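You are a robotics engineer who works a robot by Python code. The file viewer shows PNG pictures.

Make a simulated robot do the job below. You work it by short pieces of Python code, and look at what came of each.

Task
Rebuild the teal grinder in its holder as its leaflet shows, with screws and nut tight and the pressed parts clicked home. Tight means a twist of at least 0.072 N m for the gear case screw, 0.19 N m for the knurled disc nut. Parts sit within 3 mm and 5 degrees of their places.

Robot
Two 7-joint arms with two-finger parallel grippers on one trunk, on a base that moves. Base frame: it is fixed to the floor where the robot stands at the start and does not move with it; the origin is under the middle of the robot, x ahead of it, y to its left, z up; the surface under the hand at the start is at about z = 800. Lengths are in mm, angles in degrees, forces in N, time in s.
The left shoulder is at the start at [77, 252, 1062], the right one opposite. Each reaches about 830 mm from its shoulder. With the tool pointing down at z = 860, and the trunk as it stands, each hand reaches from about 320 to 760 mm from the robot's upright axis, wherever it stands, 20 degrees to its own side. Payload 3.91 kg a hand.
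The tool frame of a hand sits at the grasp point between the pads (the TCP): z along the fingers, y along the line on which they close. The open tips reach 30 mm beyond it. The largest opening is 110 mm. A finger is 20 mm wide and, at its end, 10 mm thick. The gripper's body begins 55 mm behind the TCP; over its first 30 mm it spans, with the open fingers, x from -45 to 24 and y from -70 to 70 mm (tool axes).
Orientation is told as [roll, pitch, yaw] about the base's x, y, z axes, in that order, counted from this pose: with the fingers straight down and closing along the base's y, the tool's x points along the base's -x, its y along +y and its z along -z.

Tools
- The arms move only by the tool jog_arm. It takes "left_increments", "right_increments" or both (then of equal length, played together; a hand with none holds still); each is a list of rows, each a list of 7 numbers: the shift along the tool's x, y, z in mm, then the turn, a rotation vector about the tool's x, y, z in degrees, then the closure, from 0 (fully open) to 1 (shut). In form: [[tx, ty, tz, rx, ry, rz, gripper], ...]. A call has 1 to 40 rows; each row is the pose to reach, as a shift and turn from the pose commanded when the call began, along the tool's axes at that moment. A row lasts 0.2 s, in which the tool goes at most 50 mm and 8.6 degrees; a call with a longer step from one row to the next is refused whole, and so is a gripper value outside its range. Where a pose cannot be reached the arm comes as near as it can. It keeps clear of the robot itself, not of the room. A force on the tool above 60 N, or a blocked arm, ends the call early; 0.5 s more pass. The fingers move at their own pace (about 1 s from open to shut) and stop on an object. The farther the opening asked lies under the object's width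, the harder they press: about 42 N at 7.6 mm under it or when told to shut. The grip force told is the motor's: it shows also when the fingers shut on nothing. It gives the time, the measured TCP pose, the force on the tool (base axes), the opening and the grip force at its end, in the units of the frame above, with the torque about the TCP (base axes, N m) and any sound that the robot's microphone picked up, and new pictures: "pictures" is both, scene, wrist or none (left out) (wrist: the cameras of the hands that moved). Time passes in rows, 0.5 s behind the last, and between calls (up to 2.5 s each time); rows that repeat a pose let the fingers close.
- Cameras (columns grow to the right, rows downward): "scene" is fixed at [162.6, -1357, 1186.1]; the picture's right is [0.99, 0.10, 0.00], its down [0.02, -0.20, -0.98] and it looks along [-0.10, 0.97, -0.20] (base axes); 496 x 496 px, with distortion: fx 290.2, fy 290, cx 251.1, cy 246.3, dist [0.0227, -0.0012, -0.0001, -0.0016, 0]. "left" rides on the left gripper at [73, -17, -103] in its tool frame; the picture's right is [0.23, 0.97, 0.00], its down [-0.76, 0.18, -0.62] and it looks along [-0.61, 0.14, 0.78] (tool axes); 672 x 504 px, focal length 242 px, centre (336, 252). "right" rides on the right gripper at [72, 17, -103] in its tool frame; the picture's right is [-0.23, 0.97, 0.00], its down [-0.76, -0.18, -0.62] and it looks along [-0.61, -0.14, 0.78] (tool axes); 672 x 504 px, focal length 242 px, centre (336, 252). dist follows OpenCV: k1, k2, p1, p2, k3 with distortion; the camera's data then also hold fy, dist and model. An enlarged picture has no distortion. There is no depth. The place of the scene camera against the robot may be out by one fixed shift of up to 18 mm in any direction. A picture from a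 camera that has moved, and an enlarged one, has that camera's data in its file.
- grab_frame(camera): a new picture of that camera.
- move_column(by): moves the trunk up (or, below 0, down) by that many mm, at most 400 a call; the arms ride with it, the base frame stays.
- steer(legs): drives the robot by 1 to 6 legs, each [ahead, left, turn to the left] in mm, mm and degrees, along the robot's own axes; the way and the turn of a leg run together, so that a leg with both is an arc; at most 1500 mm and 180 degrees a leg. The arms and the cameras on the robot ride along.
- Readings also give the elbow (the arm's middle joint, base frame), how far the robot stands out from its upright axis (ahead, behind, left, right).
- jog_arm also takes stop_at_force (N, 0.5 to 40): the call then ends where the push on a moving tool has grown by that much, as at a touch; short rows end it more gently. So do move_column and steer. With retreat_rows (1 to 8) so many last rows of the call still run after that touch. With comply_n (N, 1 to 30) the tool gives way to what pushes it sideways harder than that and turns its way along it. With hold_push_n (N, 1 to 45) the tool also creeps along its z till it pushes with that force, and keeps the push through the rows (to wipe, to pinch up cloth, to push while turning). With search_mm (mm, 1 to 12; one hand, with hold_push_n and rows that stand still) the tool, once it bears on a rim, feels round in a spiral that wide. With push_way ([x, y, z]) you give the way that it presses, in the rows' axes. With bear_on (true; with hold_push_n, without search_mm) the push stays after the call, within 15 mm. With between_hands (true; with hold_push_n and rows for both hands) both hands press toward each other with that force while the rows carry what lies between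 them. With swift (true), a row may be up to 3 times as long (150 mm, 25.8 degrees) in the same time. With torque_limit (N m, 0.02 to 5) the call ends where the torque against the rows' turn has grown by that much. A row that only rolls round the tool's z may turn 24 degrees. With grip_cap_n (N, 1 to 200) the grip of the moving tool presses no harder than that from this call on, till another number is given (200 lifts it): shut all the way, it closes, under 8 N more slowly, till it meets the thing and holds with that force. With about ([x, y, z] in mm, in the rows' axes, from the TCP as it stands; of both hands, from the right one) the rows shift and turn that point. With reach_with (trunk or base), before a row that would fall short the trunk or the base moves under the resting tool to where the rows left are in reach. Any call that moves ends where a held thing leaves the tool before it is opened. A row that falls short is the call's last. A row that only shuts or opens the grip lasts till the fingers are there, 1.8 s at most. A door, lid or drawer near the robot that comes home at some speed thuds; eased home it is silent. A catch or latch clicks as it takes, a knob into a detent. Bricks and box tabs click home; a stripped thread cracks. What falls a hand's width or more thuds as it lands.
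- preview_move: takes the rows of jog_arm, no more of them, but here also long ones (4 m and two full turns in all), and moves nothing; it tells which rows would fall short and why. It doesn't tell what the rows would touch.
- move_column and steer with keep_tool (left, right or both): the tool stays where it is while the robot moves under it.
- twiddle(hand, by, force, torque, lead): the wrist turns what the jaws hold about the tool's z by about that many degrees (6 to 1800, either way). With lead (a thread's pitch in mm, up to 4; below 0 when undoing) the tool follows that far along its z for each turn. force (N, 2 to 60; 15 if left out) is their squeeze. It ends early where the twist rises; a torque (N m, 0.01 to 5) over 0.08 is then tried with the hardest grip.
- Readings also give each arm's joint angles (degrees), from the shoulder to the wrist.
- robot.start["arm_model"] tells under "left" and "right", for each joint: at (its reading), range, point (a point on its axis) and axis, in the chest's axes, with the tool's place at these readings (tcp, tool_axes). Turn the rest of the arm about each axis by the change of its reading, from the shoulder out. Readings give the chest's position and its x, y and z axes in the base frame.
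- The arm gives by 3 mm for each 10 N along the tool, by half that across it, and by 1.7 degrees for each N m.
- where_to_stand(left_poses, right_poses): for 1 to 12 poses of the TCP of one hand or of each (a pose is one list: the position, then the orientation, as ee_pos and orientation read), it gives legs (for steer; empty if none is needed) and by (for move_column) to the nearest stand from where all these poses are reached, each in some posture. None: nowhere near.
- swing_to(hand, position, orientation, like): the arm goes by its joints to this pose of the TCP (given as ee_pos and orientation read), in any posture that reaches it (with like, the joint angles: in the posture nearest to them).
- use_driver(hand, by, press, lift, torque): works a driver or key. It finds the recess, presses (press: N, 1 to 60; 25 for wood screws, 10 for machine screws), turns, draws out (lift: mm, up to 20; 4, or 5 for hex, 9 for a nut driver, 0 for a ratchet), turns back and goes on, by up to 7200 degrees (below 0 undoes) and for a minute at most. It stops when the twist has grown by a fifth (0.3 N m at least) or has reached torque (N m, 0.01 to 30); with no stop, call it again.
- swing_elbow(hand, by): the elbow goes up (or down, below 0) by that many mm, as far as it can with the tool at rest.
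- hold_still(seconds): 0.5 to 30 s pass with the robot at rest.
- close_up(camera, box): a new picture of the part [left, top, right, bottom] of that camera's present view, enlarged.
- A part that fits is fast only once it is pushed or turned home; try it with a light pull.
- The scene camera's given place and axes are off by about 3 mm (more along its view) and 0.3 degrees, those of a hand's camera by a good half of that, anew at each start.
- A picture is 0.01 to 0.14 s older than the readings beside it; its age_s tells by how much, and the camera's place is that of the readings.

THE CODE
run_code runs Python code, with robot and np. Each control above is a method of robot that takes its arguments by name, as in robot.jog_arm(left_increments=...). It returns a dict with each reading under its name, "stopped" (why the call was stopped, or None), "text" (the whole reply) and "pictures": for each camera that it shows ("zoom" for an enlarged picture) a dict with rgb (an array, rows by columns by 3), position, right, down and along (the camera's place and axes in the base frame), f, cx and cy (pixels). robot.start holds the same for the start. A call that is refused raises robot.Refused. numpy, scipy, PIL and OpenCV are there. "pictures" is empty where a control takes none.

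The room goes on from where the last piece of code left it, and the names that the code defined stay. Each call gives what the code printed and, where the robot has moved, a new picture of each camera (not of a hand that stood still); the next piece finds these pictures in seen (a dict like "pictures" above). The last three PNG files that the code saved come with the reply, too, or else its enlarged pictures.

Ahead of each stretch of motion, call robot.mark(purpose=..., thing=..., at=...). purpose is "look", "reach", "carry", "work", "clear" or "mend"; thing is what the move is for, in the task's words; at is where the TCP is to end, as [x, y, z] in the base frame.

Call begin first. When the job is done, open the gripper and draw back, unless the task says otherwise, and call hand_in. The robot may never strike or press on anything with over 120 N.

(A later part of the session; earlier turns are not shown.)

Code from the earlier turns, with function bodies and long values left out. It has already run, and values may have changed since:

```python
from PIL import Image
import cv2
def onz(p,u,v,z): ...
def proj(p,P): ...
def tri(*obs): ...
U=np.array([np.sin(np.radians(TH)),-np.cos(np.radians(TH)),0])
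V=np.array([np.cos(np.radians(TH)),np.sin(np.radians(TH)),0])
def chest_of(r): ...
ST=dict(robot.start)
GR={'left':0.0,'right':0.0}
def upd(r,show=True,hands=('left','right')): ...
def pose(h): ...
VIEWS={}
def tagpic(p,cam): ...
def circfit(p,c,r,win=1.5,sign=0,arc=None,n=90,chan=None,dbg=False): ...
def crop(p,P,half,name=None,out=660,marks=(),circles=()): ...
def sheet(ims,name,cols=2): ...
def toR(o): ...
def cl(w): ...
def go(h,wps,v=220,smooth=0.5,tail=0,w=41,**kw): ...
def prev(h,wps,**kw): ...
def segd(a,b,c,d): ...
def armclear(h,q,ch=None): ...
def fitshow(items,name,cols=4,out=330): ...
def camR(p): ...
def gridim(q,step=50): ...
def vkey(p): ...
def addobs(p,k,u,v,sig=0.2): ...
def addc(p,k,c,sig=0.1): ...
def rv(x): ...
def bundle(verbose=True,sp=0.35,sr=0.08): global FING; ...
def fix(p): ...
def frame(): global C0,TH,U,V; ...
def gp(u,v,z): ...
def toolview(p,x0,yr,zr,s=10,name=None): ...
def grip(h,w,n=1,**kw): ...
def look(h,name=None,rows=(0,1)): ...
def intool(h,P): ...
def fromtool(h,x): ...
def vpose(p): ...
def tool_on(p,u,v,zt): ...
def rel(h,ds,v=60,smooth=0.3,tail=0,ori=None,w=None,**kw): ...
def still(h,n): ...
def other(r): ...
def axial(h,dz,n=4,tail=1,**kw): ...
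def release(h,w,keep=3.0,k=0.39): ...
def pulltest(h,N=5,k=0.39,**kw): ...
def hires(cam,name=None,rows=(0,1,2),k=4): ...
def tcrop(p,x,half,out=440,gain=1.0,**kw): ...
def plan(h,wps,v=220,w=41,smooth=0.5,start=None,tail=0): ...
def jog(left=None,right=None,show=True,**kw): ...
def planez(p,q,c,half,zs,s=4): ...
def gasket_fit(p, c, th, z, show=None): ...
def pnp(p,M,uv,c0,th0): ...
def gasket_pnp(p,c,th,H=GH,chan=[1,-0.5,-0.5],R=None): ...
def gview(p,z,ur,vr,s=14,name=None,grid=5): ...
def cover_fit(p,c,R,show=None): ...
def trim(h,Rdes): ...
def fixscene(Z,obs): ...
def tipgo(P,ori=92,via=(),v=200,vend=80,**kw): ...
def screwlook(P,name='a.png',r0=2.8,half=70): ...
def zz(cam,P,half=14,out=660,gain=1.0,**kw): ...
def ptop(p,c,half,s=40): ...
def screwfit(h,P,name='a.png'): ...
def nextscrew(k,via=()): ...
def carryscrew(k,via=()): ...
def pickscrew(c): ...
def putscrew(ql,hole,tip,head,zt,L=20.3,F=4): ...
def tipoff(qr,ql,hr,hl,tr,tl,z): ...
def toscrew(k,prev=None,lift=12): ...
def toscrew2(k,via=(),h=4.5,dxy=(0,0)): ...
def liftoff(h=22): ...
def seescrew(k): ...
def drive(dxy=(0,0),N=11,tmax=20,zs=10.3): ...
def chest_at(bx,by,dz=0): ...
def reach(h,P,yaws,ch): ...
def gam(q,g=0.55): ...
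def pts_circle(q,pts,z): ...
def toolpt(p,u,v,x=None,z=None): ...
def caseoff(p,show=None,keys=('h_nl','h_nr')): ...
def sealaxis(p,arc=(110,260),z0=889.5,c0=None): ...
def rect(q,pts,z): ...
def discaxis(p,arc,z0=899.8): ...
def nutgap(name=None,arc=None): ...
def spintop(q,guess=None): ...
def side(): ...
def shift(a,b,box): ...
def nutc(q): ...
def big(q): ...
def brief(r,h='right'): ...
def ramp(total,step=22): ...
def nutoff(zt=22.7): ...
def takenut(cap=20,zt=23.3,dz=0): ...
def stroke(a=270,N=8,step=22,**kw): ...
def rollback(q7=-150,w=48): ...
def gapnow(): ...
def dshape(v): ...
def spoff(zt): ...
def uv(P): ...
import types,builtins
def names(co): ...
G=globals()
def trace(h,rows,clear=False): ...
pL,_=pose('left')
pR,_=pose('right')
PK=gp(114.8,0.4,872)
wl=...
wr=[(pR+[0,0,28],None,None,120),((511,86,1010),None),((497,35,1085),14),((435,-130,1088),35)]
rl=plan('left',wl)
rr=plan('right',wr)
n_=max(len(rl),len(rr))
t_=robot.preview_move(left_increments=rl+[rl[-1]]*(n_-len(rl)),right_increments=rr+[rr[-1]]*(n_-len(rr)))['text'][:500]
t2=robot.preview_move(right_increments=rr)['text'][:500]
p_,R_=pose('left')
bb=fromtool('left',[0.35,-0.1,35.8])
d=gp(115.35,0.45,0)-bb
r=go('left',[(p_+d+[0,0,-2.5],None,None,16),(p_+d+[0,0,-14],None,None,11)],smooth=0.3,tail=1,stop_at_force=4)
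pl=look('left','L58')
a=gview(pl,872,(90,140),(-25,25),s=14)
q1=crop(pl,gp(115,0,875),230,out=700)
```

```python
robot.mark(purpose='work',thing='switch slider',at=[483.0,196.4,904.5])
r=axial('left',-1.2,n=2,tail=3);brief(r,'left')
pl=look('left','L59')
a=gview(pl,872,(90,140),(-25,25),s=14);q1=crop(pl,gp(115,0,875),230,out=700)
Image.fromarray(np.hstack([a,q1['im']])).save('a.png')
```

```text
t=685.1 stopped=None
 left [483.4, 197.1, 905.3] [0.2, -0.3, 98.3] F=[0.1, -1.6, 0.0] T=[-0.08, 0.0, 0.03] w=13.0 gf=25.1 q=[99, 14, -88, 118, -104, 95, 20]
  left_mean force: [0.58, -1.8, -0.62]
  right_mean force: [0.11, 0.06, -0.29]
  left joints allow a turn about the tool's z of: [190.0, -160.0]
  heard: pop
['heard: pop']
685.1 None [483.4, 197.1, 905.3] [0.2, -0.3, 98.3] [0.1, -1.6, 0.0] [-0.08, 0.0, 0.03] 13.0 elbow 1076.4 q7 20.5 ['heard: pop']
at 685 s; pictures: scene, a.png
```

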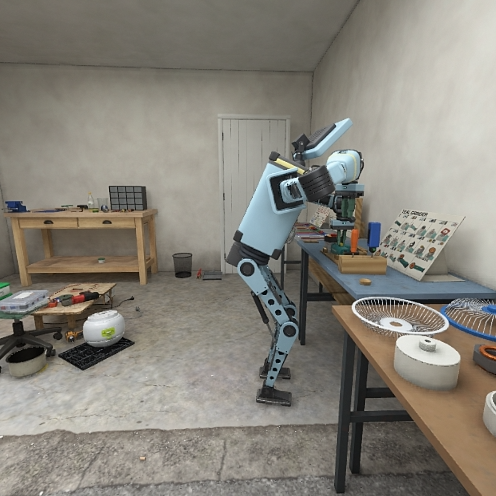

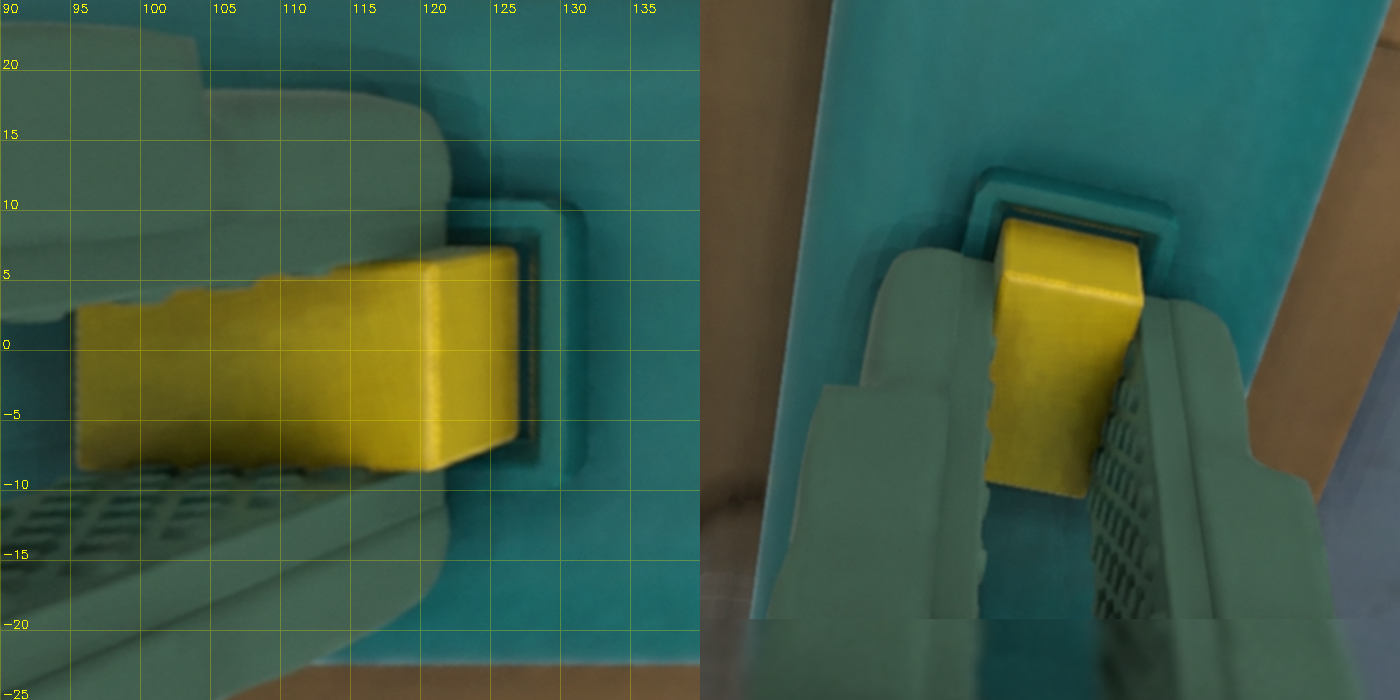

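```python
p_,R_=pose('left')
robot.mark(purpose='work',thing='switch slider',at=[483.4,196.4,903.5])
d=0.6*U+0.1*V
r=go('left',[(p_+[0,0,5.5]+d,None,None,25)],smooth=0.3);brief(r,'left')
p2,_=pose('left')
r=go('left',[(p2+[0,0,-10.5],None,None,11)],smooth=0.3,tail=1,stop_at_force=7)
brief(r,'left')
pl=look('left','L60')
a=gview(pl,872,(90,140),(-25,25),s=14);q1=crop(pl,gp(115,0,875),230,out=700)
Image.fromarray(np.hstack([a,q1['im']])).save('a.png')
```

```text
t=686.1 stopped=None
 left [482.6, 196.2, 912.1] [0.0, -0.3, 98.4] F=[0.3, -0.6, 0.2] T=[0.0, 0.04, 0.02] w=13.0 gf=24.7 q=[100, 14, -88, 118, -103, 96, 21]
  left joints allow a turn about the tool's z of: [190.0, -150.0]
686.1 None [482.6, 196.2, 912.1] [0.0, -0.3, 98.4] [0.3, -0.6, 0.2] [0.0, 0.04, 0.02] 13.0 elbow 1079.4 q7 20.7 []
t=688.2 stopped=stopped in row 8 (left hand): the force on the tool changed by as much as was asked; the commanded pose now lies on the row's line, as far along as the tool got
 left [481.3, 196.4, 905.0] [0.0, -0.3, 98.3] F=[-0.2, -0.1, -0.4] T=[0.01, -0.02, -0.02] w=13.0 gf=24.9 q=[99, 14, -88, 117, -104, 95, 20]
  left joints allow a turn about the tool's z of: [190.0, -160.0]
  heard: snap
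  stopped in row 8 (left hand): the force on the tool changed by as much as was asked; the commanded pose now lies on the row's line, as far along as the tool got
688.2 stopped in row 8 (left hand): the force on the tool changed by as much as was asked; the commanded pose now lies on the row's line, as far along as the tool got [481.3, 196.4, 905.0] [0.0, -0.3, 98.3] [-0.2, -0.1, -0.4] [0.01, -0.02, -0.02] 13.0 elbow 1076.2 q7 20.5 ['heard: snap']
at 688 s; pictures: scene, a.png
```

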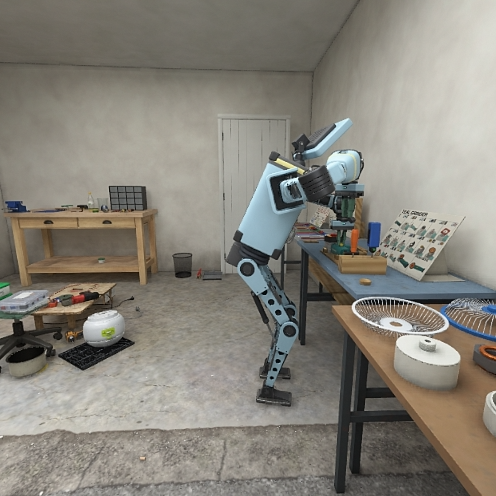

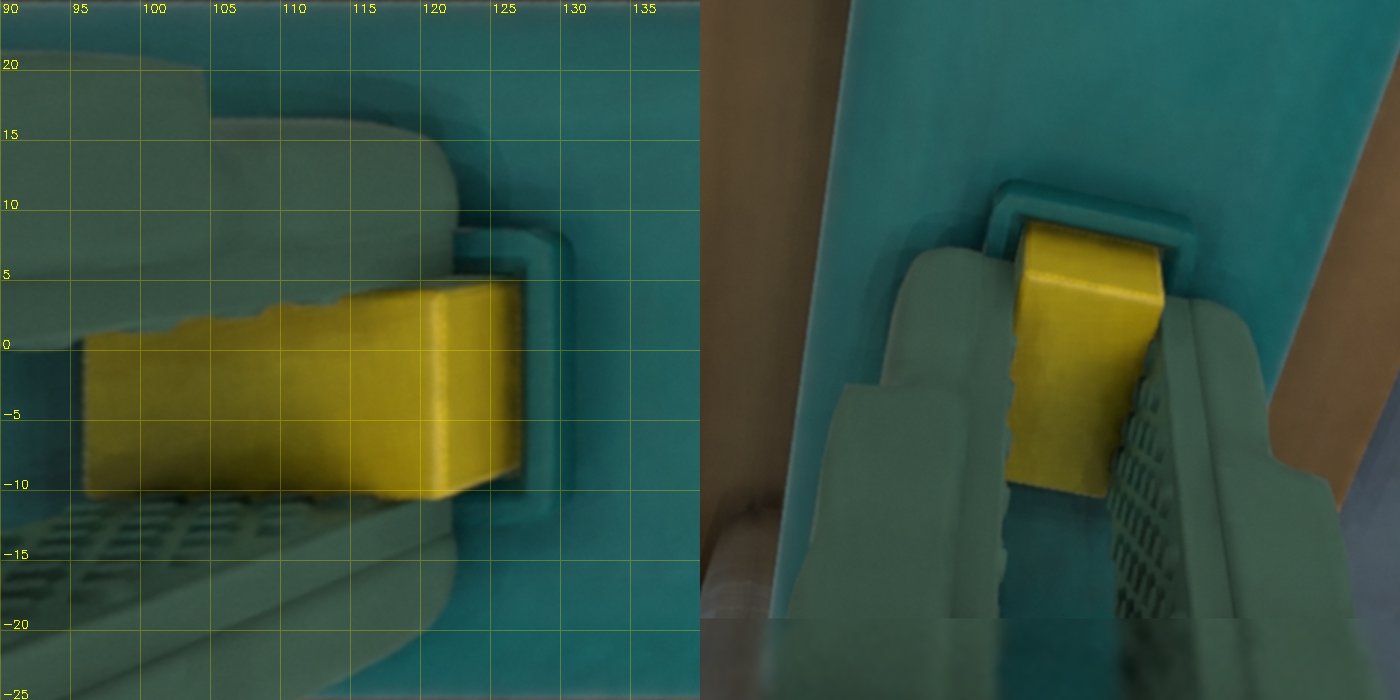

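```python
r=axial('left',-0.45,n=1,tail=3);brief(r,'left')
pl=look('left','L61')
a=gview(pl,872,(90,140),(-25,25),s=14);q1=crop(pl,gp(115,0,875),230,out=700)
Image.fromarray(np.hstack([a,q1['im']])).save('a.png')
```

```text
t=689.1 stopped=None
 left [481.3, 196.4, 905.0] [0.0, -0.3, 98.3] F=[0.2, 0.3, -0.2] T=[-0.01, 0.0, -0.04] w=13.0 gf=24.5 q=[99, 14, -88, 117, -104, 95, 20]
  left_mean force: [0.0, 0.52, 0.38]
  right_mean force: [-0.11, 0.06, -0.44]
  left joints allow a turn about the tool's z of: [190.0, -160.0]
[]
689.1 None [481.3, 196.4, 905.0] [0.0, -0.3, 98.3] [0.2, 0.3, -0.2] [-0.01, 0.0, -0.04] 13.0 elbow 1076.2 q7 20.5 []
at 689 s; pictures: scene, a.png
```

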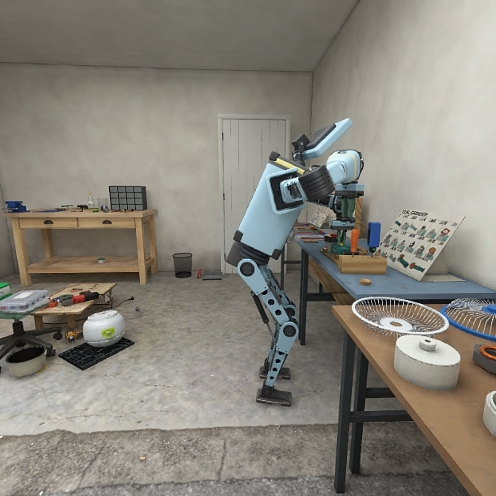

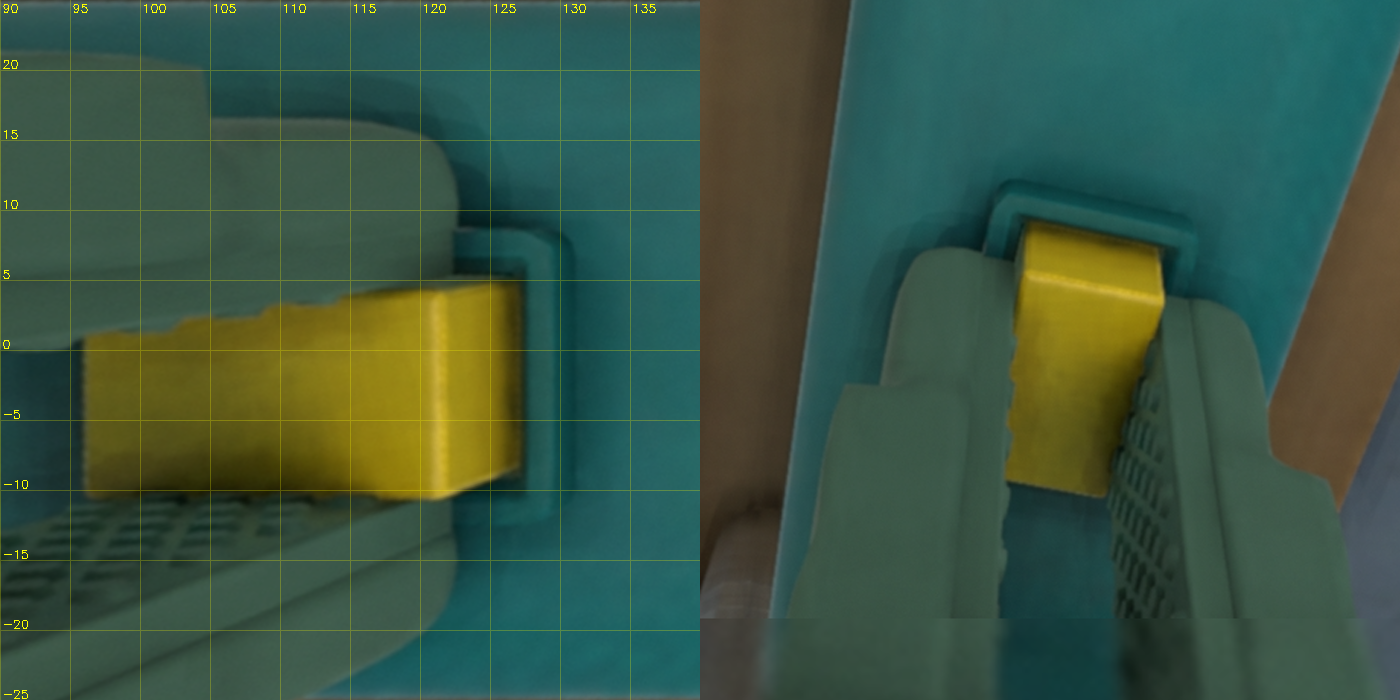

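```python
g=GR['left']
r=jog(left=[[0,0,-0.25*(i+1),0,0,0,g] for i in range(4)]+[[0,0,-1.0,0,0,0,g]]*2,stop_at_force=1.6);brief(r,'left');other(r)
pl=look('left','L62')
a=gview(pl,872,(90,140),(-25,25),s=14);q1=crop(pl,gp(115,0,875),230,out=700)
Image.fromarray(np.hstack([a,q1['im']])).save('a.png')
```

```text
t=690.0 stopped=stopped in row 2 (left hand): the force on the tool changed by as much as was asked; the commanded pose now lies on the row's line, as far along as the tool got
 left [481.3, 196.4, 905.0] [0.0, -0.3, 98.3] F=[-0.8, -0.2, -1.4] T=[-0.03, 0.02, 0.02] w=13.0 gf=24.5 q=[99, 14, -88, 117, -104, 95, 20]
  left joints allow a turn about the tool's z of: [190.0, -160.0]
  stopped in row 2 (left hand): the force on the tool changed by as much as was asked; the commanded pose now lies on the row's line, as far along as the tool got
690.0 stopped in row 2 (left hand): the force on the tool changed by as much as was asked; the commanded pose now lies on the row's line, as far along as the tool got [481.3, 196.4, 905.0] [0.0, -0.3, 98.3] [-0.8, -0.2, -1.4] [-0.03, 0.02, 0.02] 13.0 elbow 1076.2 q7 20.5 []
["stopped in row 2 (left hand): the force on the tool changed by as much as was asked; the commanded pose now lies on the row's line, as far along as the tool got"]
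at 690 s; pictures: scene, a.png
```

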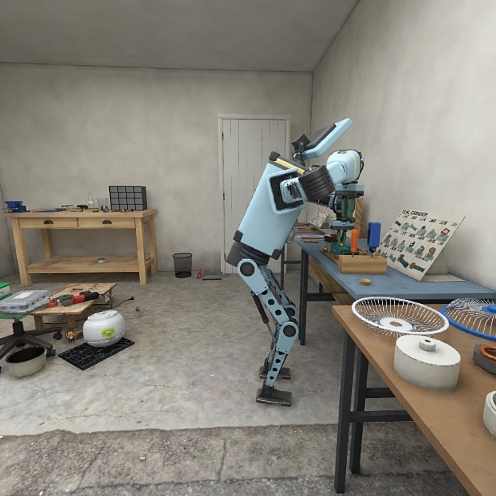

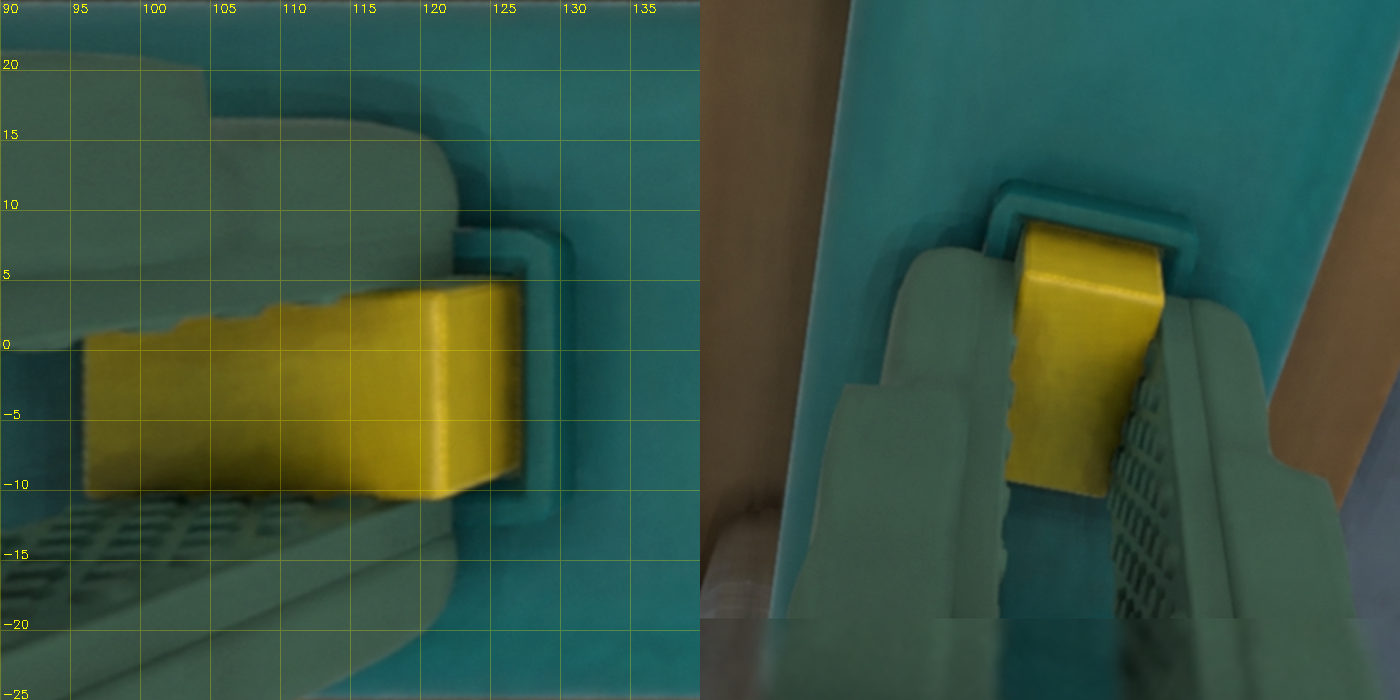

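```python
CP=np.array([560,438,826.])
qs={}
ims=[]
for k in ('L33','L55','L51','R18','R23','L36'):
    try:
        qs[k]=crop(VIEWS[k],CP-[0,0,10],130 if k in('L33','R18','R23','L36') else 260,out=520);ims.append(qs[k]['im'])
    except Exception as e: print(k,e)
Image.fromarray(np.vstack([np.hstack(ims[:3]),np.hstack(ims[3:6])])).save('a.png')
ims=[gview(VIEWS[k],850,(185,265),(-35,35),s=8) for k in('R23','R18','R36','R39')]
Image.fromarray(np.vstack([np.hstack(ims[:2]),np.hstack(ims[2:])])).save('b.png')
```

```text
at 690 s; pictures: a.png, b.png
```

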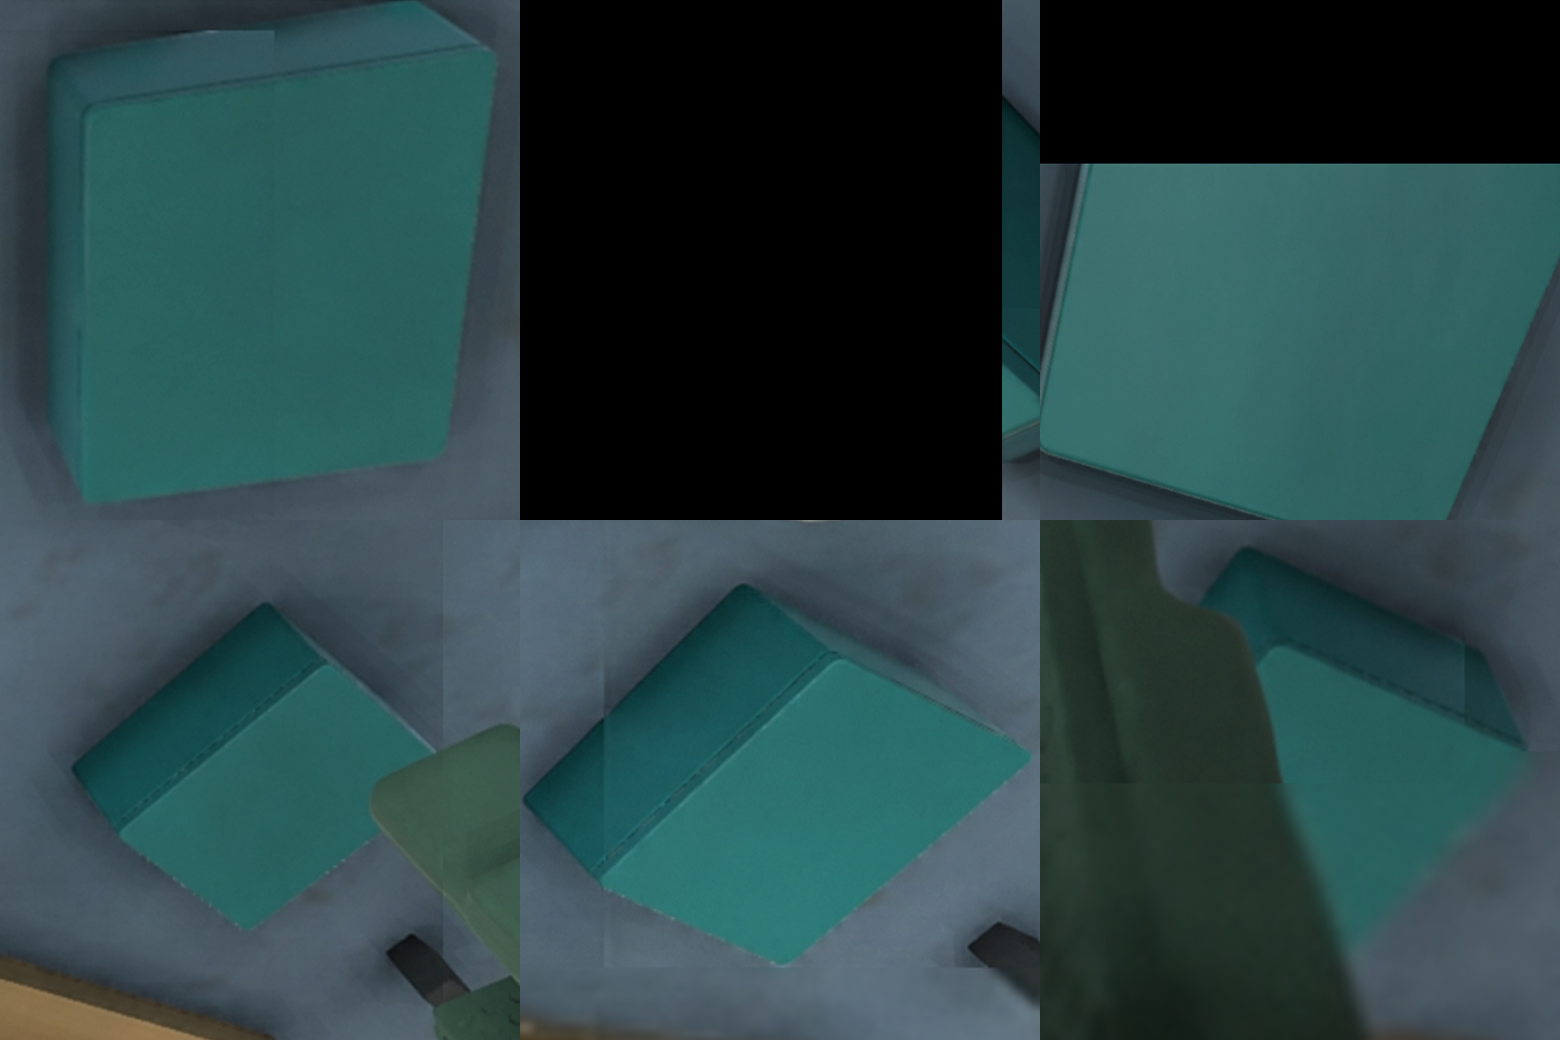

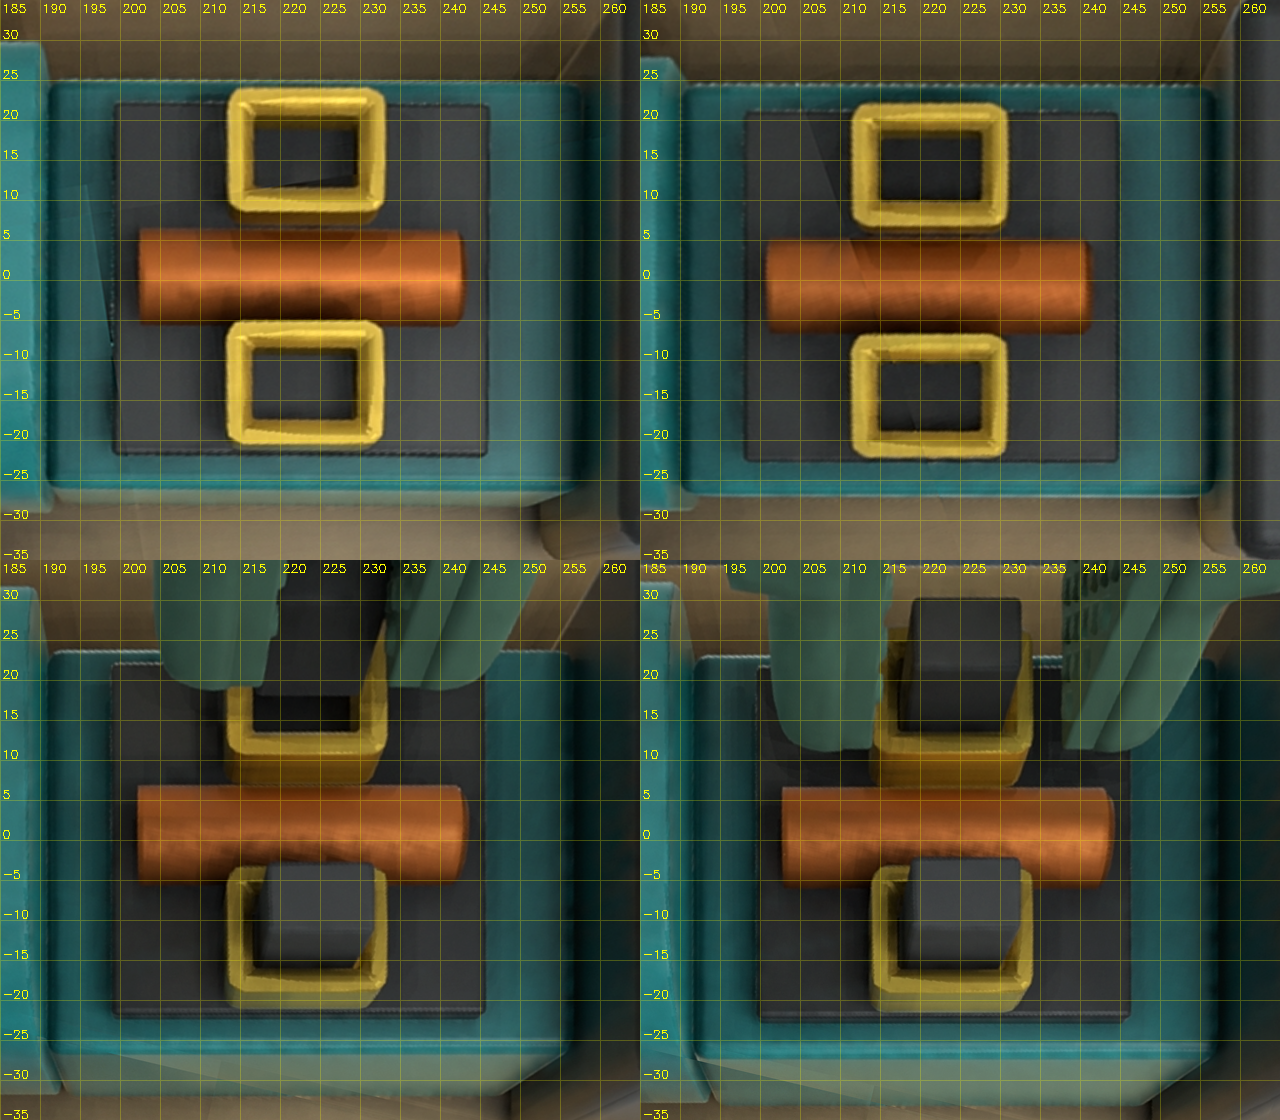

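```python
A=qs['L33'];B=qs['R23']
ptsA=[(82,104),(498,43),(444,459),(82,504)]
ptsB=[(838-520,652-520),(1034-520,754-520),(781-520,971-520),(598-520,884-520)]
for z in (822,824,826,828):
    print(z);rect(A,ptsA,z);rect(B,ptsB,z)
for a_,b_ in zip(ptsA,ptsB): print(tri([(A,*a_),(B,*b_)]))
print(onz(A,47,58,798.8),onz(A,415,-3,798.8),onz(B,745-520,580-520,798.8),onz(B,0,800-520,798.8))
def wview(p,z,xr,yr,s=8):
    X=xr[0]+(np.arange(int((xr[1]-xr[0])*s))+.5)/s;Y=yr[1]-(np.arange(int((yr[1]-yr[0])*s))+.5)/s
    XX,YY=np.meshgrid(X,Y);PP=np.stack([XX,YY,0*XX+z],-1);w_=(proj(p,PP)-.5).astype(np.float32)
    im_=cv2.remap(p['rgb'],w_[...,0],w_[...,1],cv2.INTER_CUBIC)
    for x in np.arange(np.ceil(xr[0]/20)*20,xr[1],20): cv2.putText(im_,'|%g'%x,(int((x-xr[0])*s),12),0,.4,(255,255,0),1)
    for y in np.arange(np.ceil(yr[0]/20)*20,yr[1],20): cv2.putText(im_,'_%g'%y,(2,int((yr[1]-y)*s)),0,.4,(255,255,0),1)
    return im_
Image.fromarray(np.hstack([wview(VIEWS['L33'],810,(480,680),(330,540),3.5),wview(VIEWS['R23'],810,(480,680),(330,540),3.5)])).save('a.png')
```

```text
822
centre [562.38 438.2 ] side01 51.85 at 82.9 side03 55.46 at -6.4
centre [563.83 443.87] side01 51.79 at 82.3 side03 55.62 at -5.6
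824
centre [561.57 437.71] side01 51.46 at 82.9 side03 55.05 at -6.4
centre [563.1  441.61] side01 51.45 at 82.3 side03 55.25 at -5.6
826
centre [560.75 437.23] side01 51.08 at 82.9 side03 54.63 at -6.4
centre [562.37 439.35] side01 51.11 at 82.3 side03 54.89 at -5.6
828
centre [559.94 436.74] side01 50.69 at 82.9 side03 54.22 at -6.4
centre [561.64 437.09] side01 50.77 at 82.3 side03 54.52 at -5.6
Traceback (most recent call last):
  File "code252", line 6, in <module>
    for a_,b_ in zip(ptsA,ptsB): print(tri([(A,*a_),(B,*b_)]))
                                       ~~~^^^^^^^^^^^^^^^^^^^
  File "code5", line 21, in tri
    for p,u,v in obs:
        ^^^^^
ValueError: not enough values to unpack (expected 3, got 2)
at 690 s; pictures: none, as the robot has not moved
```

```python
for nm,fn in list(G.items()):
    if isinstance(fn,types.FunctionType) and fn.__globals__ is G:
        bad=names(fn.__code__)&{'A','B','z','a','b','d','g','qs','ims','bb','Rt','sh'}
        if bad: print(nm,bad)
for a_,b_ in zip(ptsA,ptsB): print(tri((A,*a_),(B,*b_)))
print(onz(A,47,58,798.8),onz(A,415,-3,798.8),onz(B,745-520,580-520,798.8),onz(B,0,800-520,798.8))
def wview(p,z,xr,yr,s=8):
    X=xr[0]+(np.arange(int((xr[1]-xr[0])*s))+.5)/s;Y=yr[1]-(np.arange(int((yr[1]-yr[0])*s))+.5)/s
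    XX,YY=np.meshgrid(X,Y);PP=np.stack([XX,YY,0*XX+z],-1);w_=(proj(p,PP)-.5).astype(np.float32)
    im_=cv2.remap(p['rgb'],w_[...,0],w_[...,1],cv2.INTER_CUBIC)
    for x in np.arange(np.ceil(xr[0]/20)*20,xr[1],20): cv2.putText(im_,'|%g'%x,(int((x-xr[0])*s),12),0,.4,(255,255,0),1)
    for y in np.arange(np.ceil(yr[0]/20)*20,yr[1],20): cv2.putText(im_,'_%g'%y,(2,int((yr[1]-y)*s)),0,.4,(255,255,0),1)
    return im_
Image.fromarray(np.hstack([wview(VIEWS['L33'],810,(480,680),(330,540),3.5),wview(VIEWS['R23'],810,(480,680),(330,540),3.5)])).save('a.png')
print(reach('left',(560.5,437,842),[-6,84,174],chest_of(ST)),reach('left',(560.5,437,960),[-6,84,174],chest_of(ST)))
```

```text
(array([530.7 , 414.59, 827.61]), [0.63, 0.63])
(array([537.05, 465.27, 827.58]), [0.81, 0.81])
(array([591.33, 459.08, 827.74]), [1.02, 1.02])
(array([584.3 , 408.72, 828.39]), [0.69, 0.69])
[531.22716317 415.06583304 798.8       ] [536.41763748 464.2530788  798.8       ] [531.70736234 416.5049887  798.8       ] [585.29672278 409.65199124 798.8       ]
-6:ok26 84:ok26 174:X367 -6:ok21 84:ok21 174:X382
at 690 s; pictures: a.png
```

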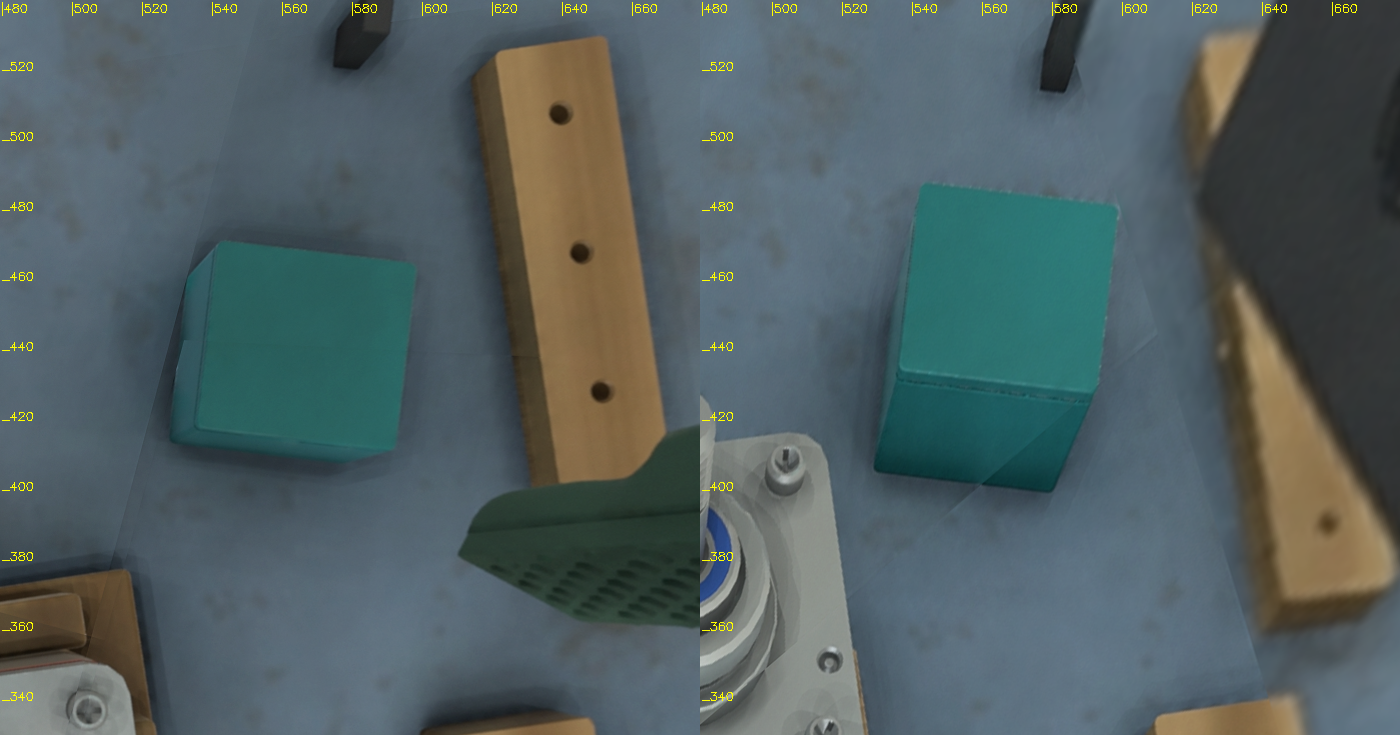

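```python
robot.mark(purpose='clear',thing='switch slider',at=[481.3,196.4,945])
r=jog(left=[[0,0,0.3,0,0,0,cl(24)]]);brief(r,'left')
pl=look('left','L63');q1=crop(pl,gp(115,0,875),230,out=700);Image.fromarray(q1['im']).save('a.png')
pL,_=pose('left')
wl=[(pL+[0,0,18],None,None,100),((484,200,955),90,30),((510,270,984),58,52),((552,405,968),12,70),((560.8,436.9,900),-6.2,70),((560.8,436.9,841.5),-6.2,70,110)]
rl=plan('left',wl);print(len(rl));t_=robot.preview_move(left_increments=rl)['text'][:400];print(t_);trace('left',rl)
```

```text
t=690.5 stopped=None
 left [481.3, 196.3, 905.1] [0.0, -0.3, 98.3] F=[0.1, -0.3, -0.6] T=[0.01, -0.01, -0.06] w=24.0 gf=0.1 q=[99, 14, -88, 117, -104, 95, 20]
  left joints allow a turn about the tool's z of: [190.0, -160.0]
690.5 None [481.3, 196.3, 905.1] [0.0, -0.3, 98.3] [0.1, -0.3, -0.6] [0.01, -0.01, -0.06] 24.0 elbow 1076.2 q7 20.5 []
19
every row is in reach
[481. 196. 909.] [ 0.  0. 98.] 0.0 26 [ 115.   13. -102.  118.  -95.   79.   24.] 
[482. 197. 924.] [ 0.  0. 96.] 0.0 25 [ 117.   13. -101.  119.  -93.   80.   22.] 
[484. 203. 944.] [ 0.  0. 91.] 0.0 25 [ 119.   15. -100.  119.  -90.   80.   16.] 
[489. 215. 960.] [ 0.  0. 83.] 0.0 23 [121.  17. -99. 121. -88.  81.   6.] 
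[496. 232. 968.] [ 0.  0. 75.] 0.0 22 [122.  21. -98. 122. -87.  82.  -4.] 
[502. 250. 976.] [ 0.  0. 67.] 0.0 21 [123.  24. -97. 123. -86.  82. -15.] 
[509. 269. 980.] [ 0.  0. 59.] 0.0 20 [123.  28. -97. 124. -85.  83. -26.] 
[516. 291. 981.] [ 0.  0. 51.] 0.0 19 [122.  32. -97. 125. -86.  84. -37.] 
[524. 314. 979.] [ 0.  0. 43.] 0.0 19 [122.  36. -97. 125. -86.  85. -48.] 
[531. 338. 976.] [ 0. -0. 35.] 0.0 19 [121.  40. -96. 125. -87.  85. -60.] 
[539. 362. 973.] [ 0. -0. 27.] 0.0 19 [120.  44. -96. 125. -88.  86. -73.] 
[546. 385. 969.] [ 0. -0. 19.] 0.0 19 [118.  48. -95. 125. -89.  87. -85.] 
[552. 405. 956.] [ 0. -0. 11.] 0.0 20 [116.  51. -95. 124. -91.  86. -97.] 
[557. 422. 932.] [ 0. -0.  2.] 0.0 21 [ 112.   54.  -95.  123.  -95.   85. -108.] 
[559. 432. 904.] [ 0. -0. -3.] 0.0 22 [ 108.   55.  -95.  122.  -99.   83. -116.] 
[561. 437. 880.] [ 0. -0. -6.] 0.0 24 [ 104.   55.  -95.  120. -102.   81. -119.] 
[561. 437. 859.] [ 0. -0. -6.] 0.0 25 [ 102.   54.  -96.  119. -104.   80. -120.] 
[561. 437. 846.] [ 0. -0. -6.] 0.0 26 [ 100.   54.  -96.  118. -106.   79. -120.] 
[561. 437. 841.] [ 0. -0. -6.] 0.0 26 [  99.   54.  -96.  118. -107.   78. -120.]
at 691 s; pictures: scene, left, a.png
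```

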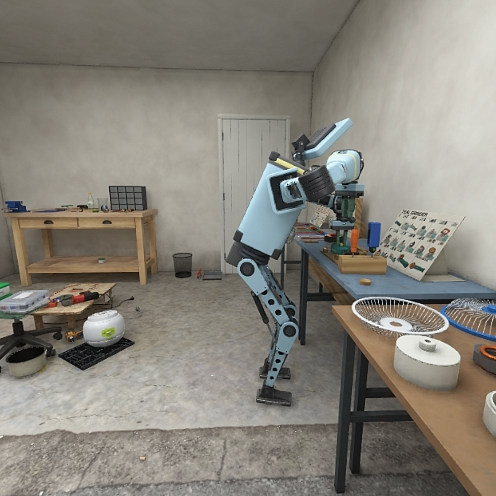

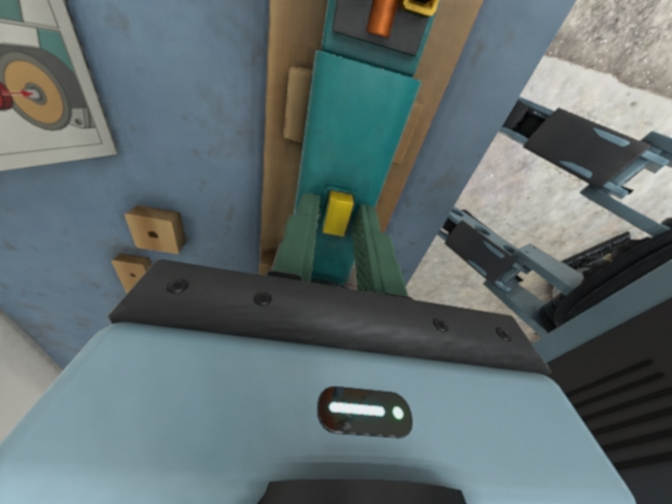

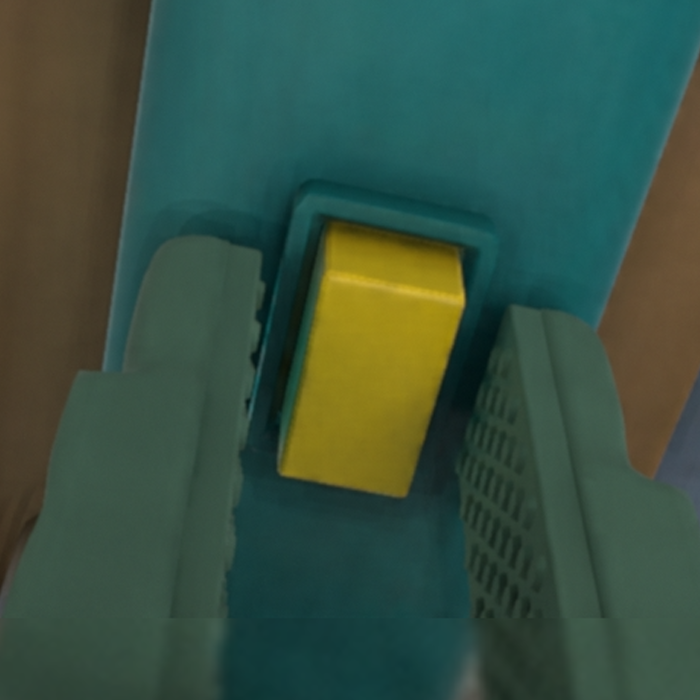

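```python
robot.mark(purpose='reach',thing='rear cap',at=[560.8,436.9,841.5])
r=jog(left=rl);brief(r,'left')
pl=look('left','L64',rows=(0,1,2));q2=crop(pl,[560.8,436.9,827.8],400,out=1000,name='a.png')
```

```text
t=694.8 stopped=None
 left [561.7, 436.9, 841.2] [0.1, 0.3, -6.2] F=[0.0, -1.1, 0.1] T=[-0.01, -0.02, -0.01] w=70.1 gf=0.1 q=[92, 54, -87, 117, -108, 83, -122]
  left joints allow a turn about the tool's z of: [50.0, -300.0]
694.8 None [561.7, 436.9, 841.2] [0.1, 0.3, -6.2] [0.0, -1.1, 0.1] [-0.01, -0.02, -0.01] 70.1 elbow 1079.7 q7 -121.7 []
at 695 s; pictures: scene, left, a.png
```

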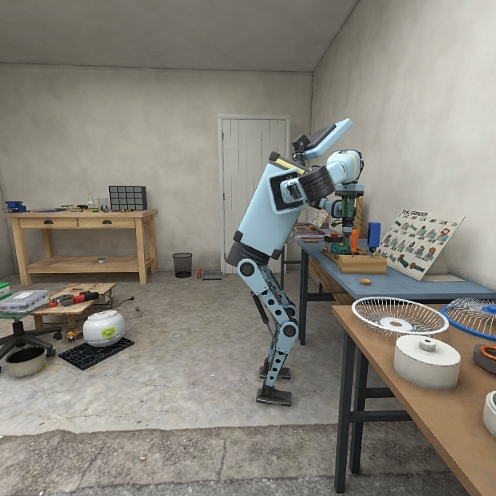

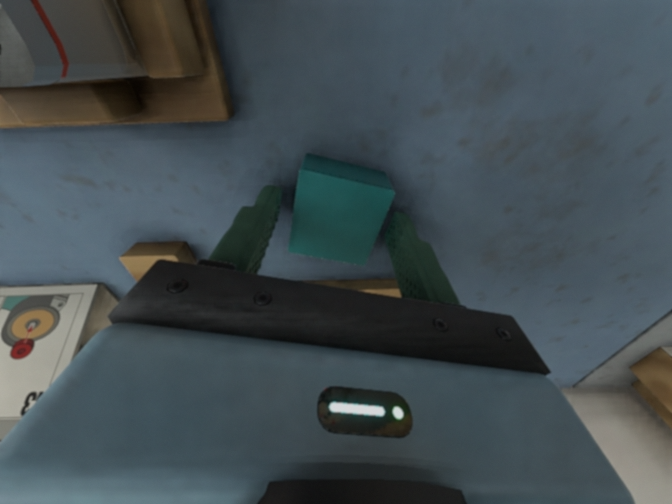

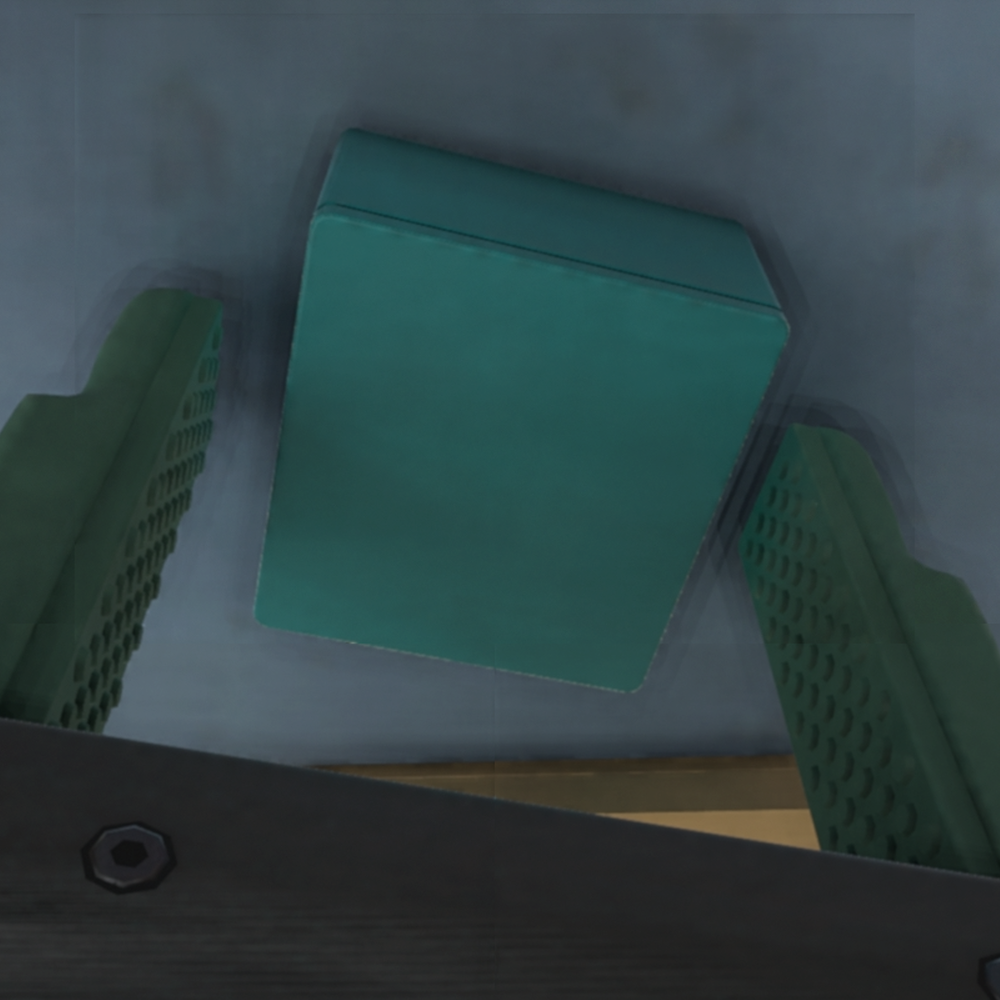

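```python
pts=[(312,213),(793,319),(637,695),(253,622)]
for z in (12.5,13.5,14.5):
    T_=np.array([toolpt(q2,u_,v_,z=z) for u_,v_ in pts]);print(z,T_.tolist(),T_.mean(0))
r=jog(left=[[0,0,0,0,0,0,1.0]],grip_cap_n=35);brief(r,'left')
pl=look('left','L65',rows=(0,1,2));q2=crop(pl,[560.8,436.9,827.8],400,out=1000,name='a.png')
```

```text
12.5 [[29.5, -25.6, 12.5], [29.7, 24.1, 12.5], [-23.8, 23.9, 12.5], [-22.9, -26.0, 12.5]] [ 3.125 -0.9   12.5  ]
13.5 [[29.1, -25.7, 13.5], [29.3, 24.5, 13.5], [-24.6, 24.2, 13.5], [-23.7, -26.0, 13.5]] [ 2.525 -0.75  13.5  ]
14.5 [[28.7, -25.7, 14.5], [28.9, 24.8, 14.5], [-25.4, 24.6, 14.5], [-24.5, -26.1, 14.5]] [ 1.925 -0.6   14.5  ]
t=695.9 stopped=None
 left [561.8, 436.9, 841.1] [0.1, 0.3, -6.2] F=[0.4, 0.1, 0.2] T=[-0.01, 0.01, -0.02] w=50.1 gf=31.8 q=[92, 54, -87, 117, -108, 83, -122]
  left_mean force: [0.01, 0.3, -0.02]
  right_mean force: [0.18, 0.05, 0.1]
  left joints allow a turn about the tool's z of: [50.0, -300.0]
695.9 None [561.8, 436.9, 841.1] [0.1, 0.3, -6.2] [0.4, 0.1, 0.2] [-0.01, 0.01, -0.02] 50.1 elbow 1080.6 q7 -121.7 []
at 696 s; pictures: scene, left, a.png
```

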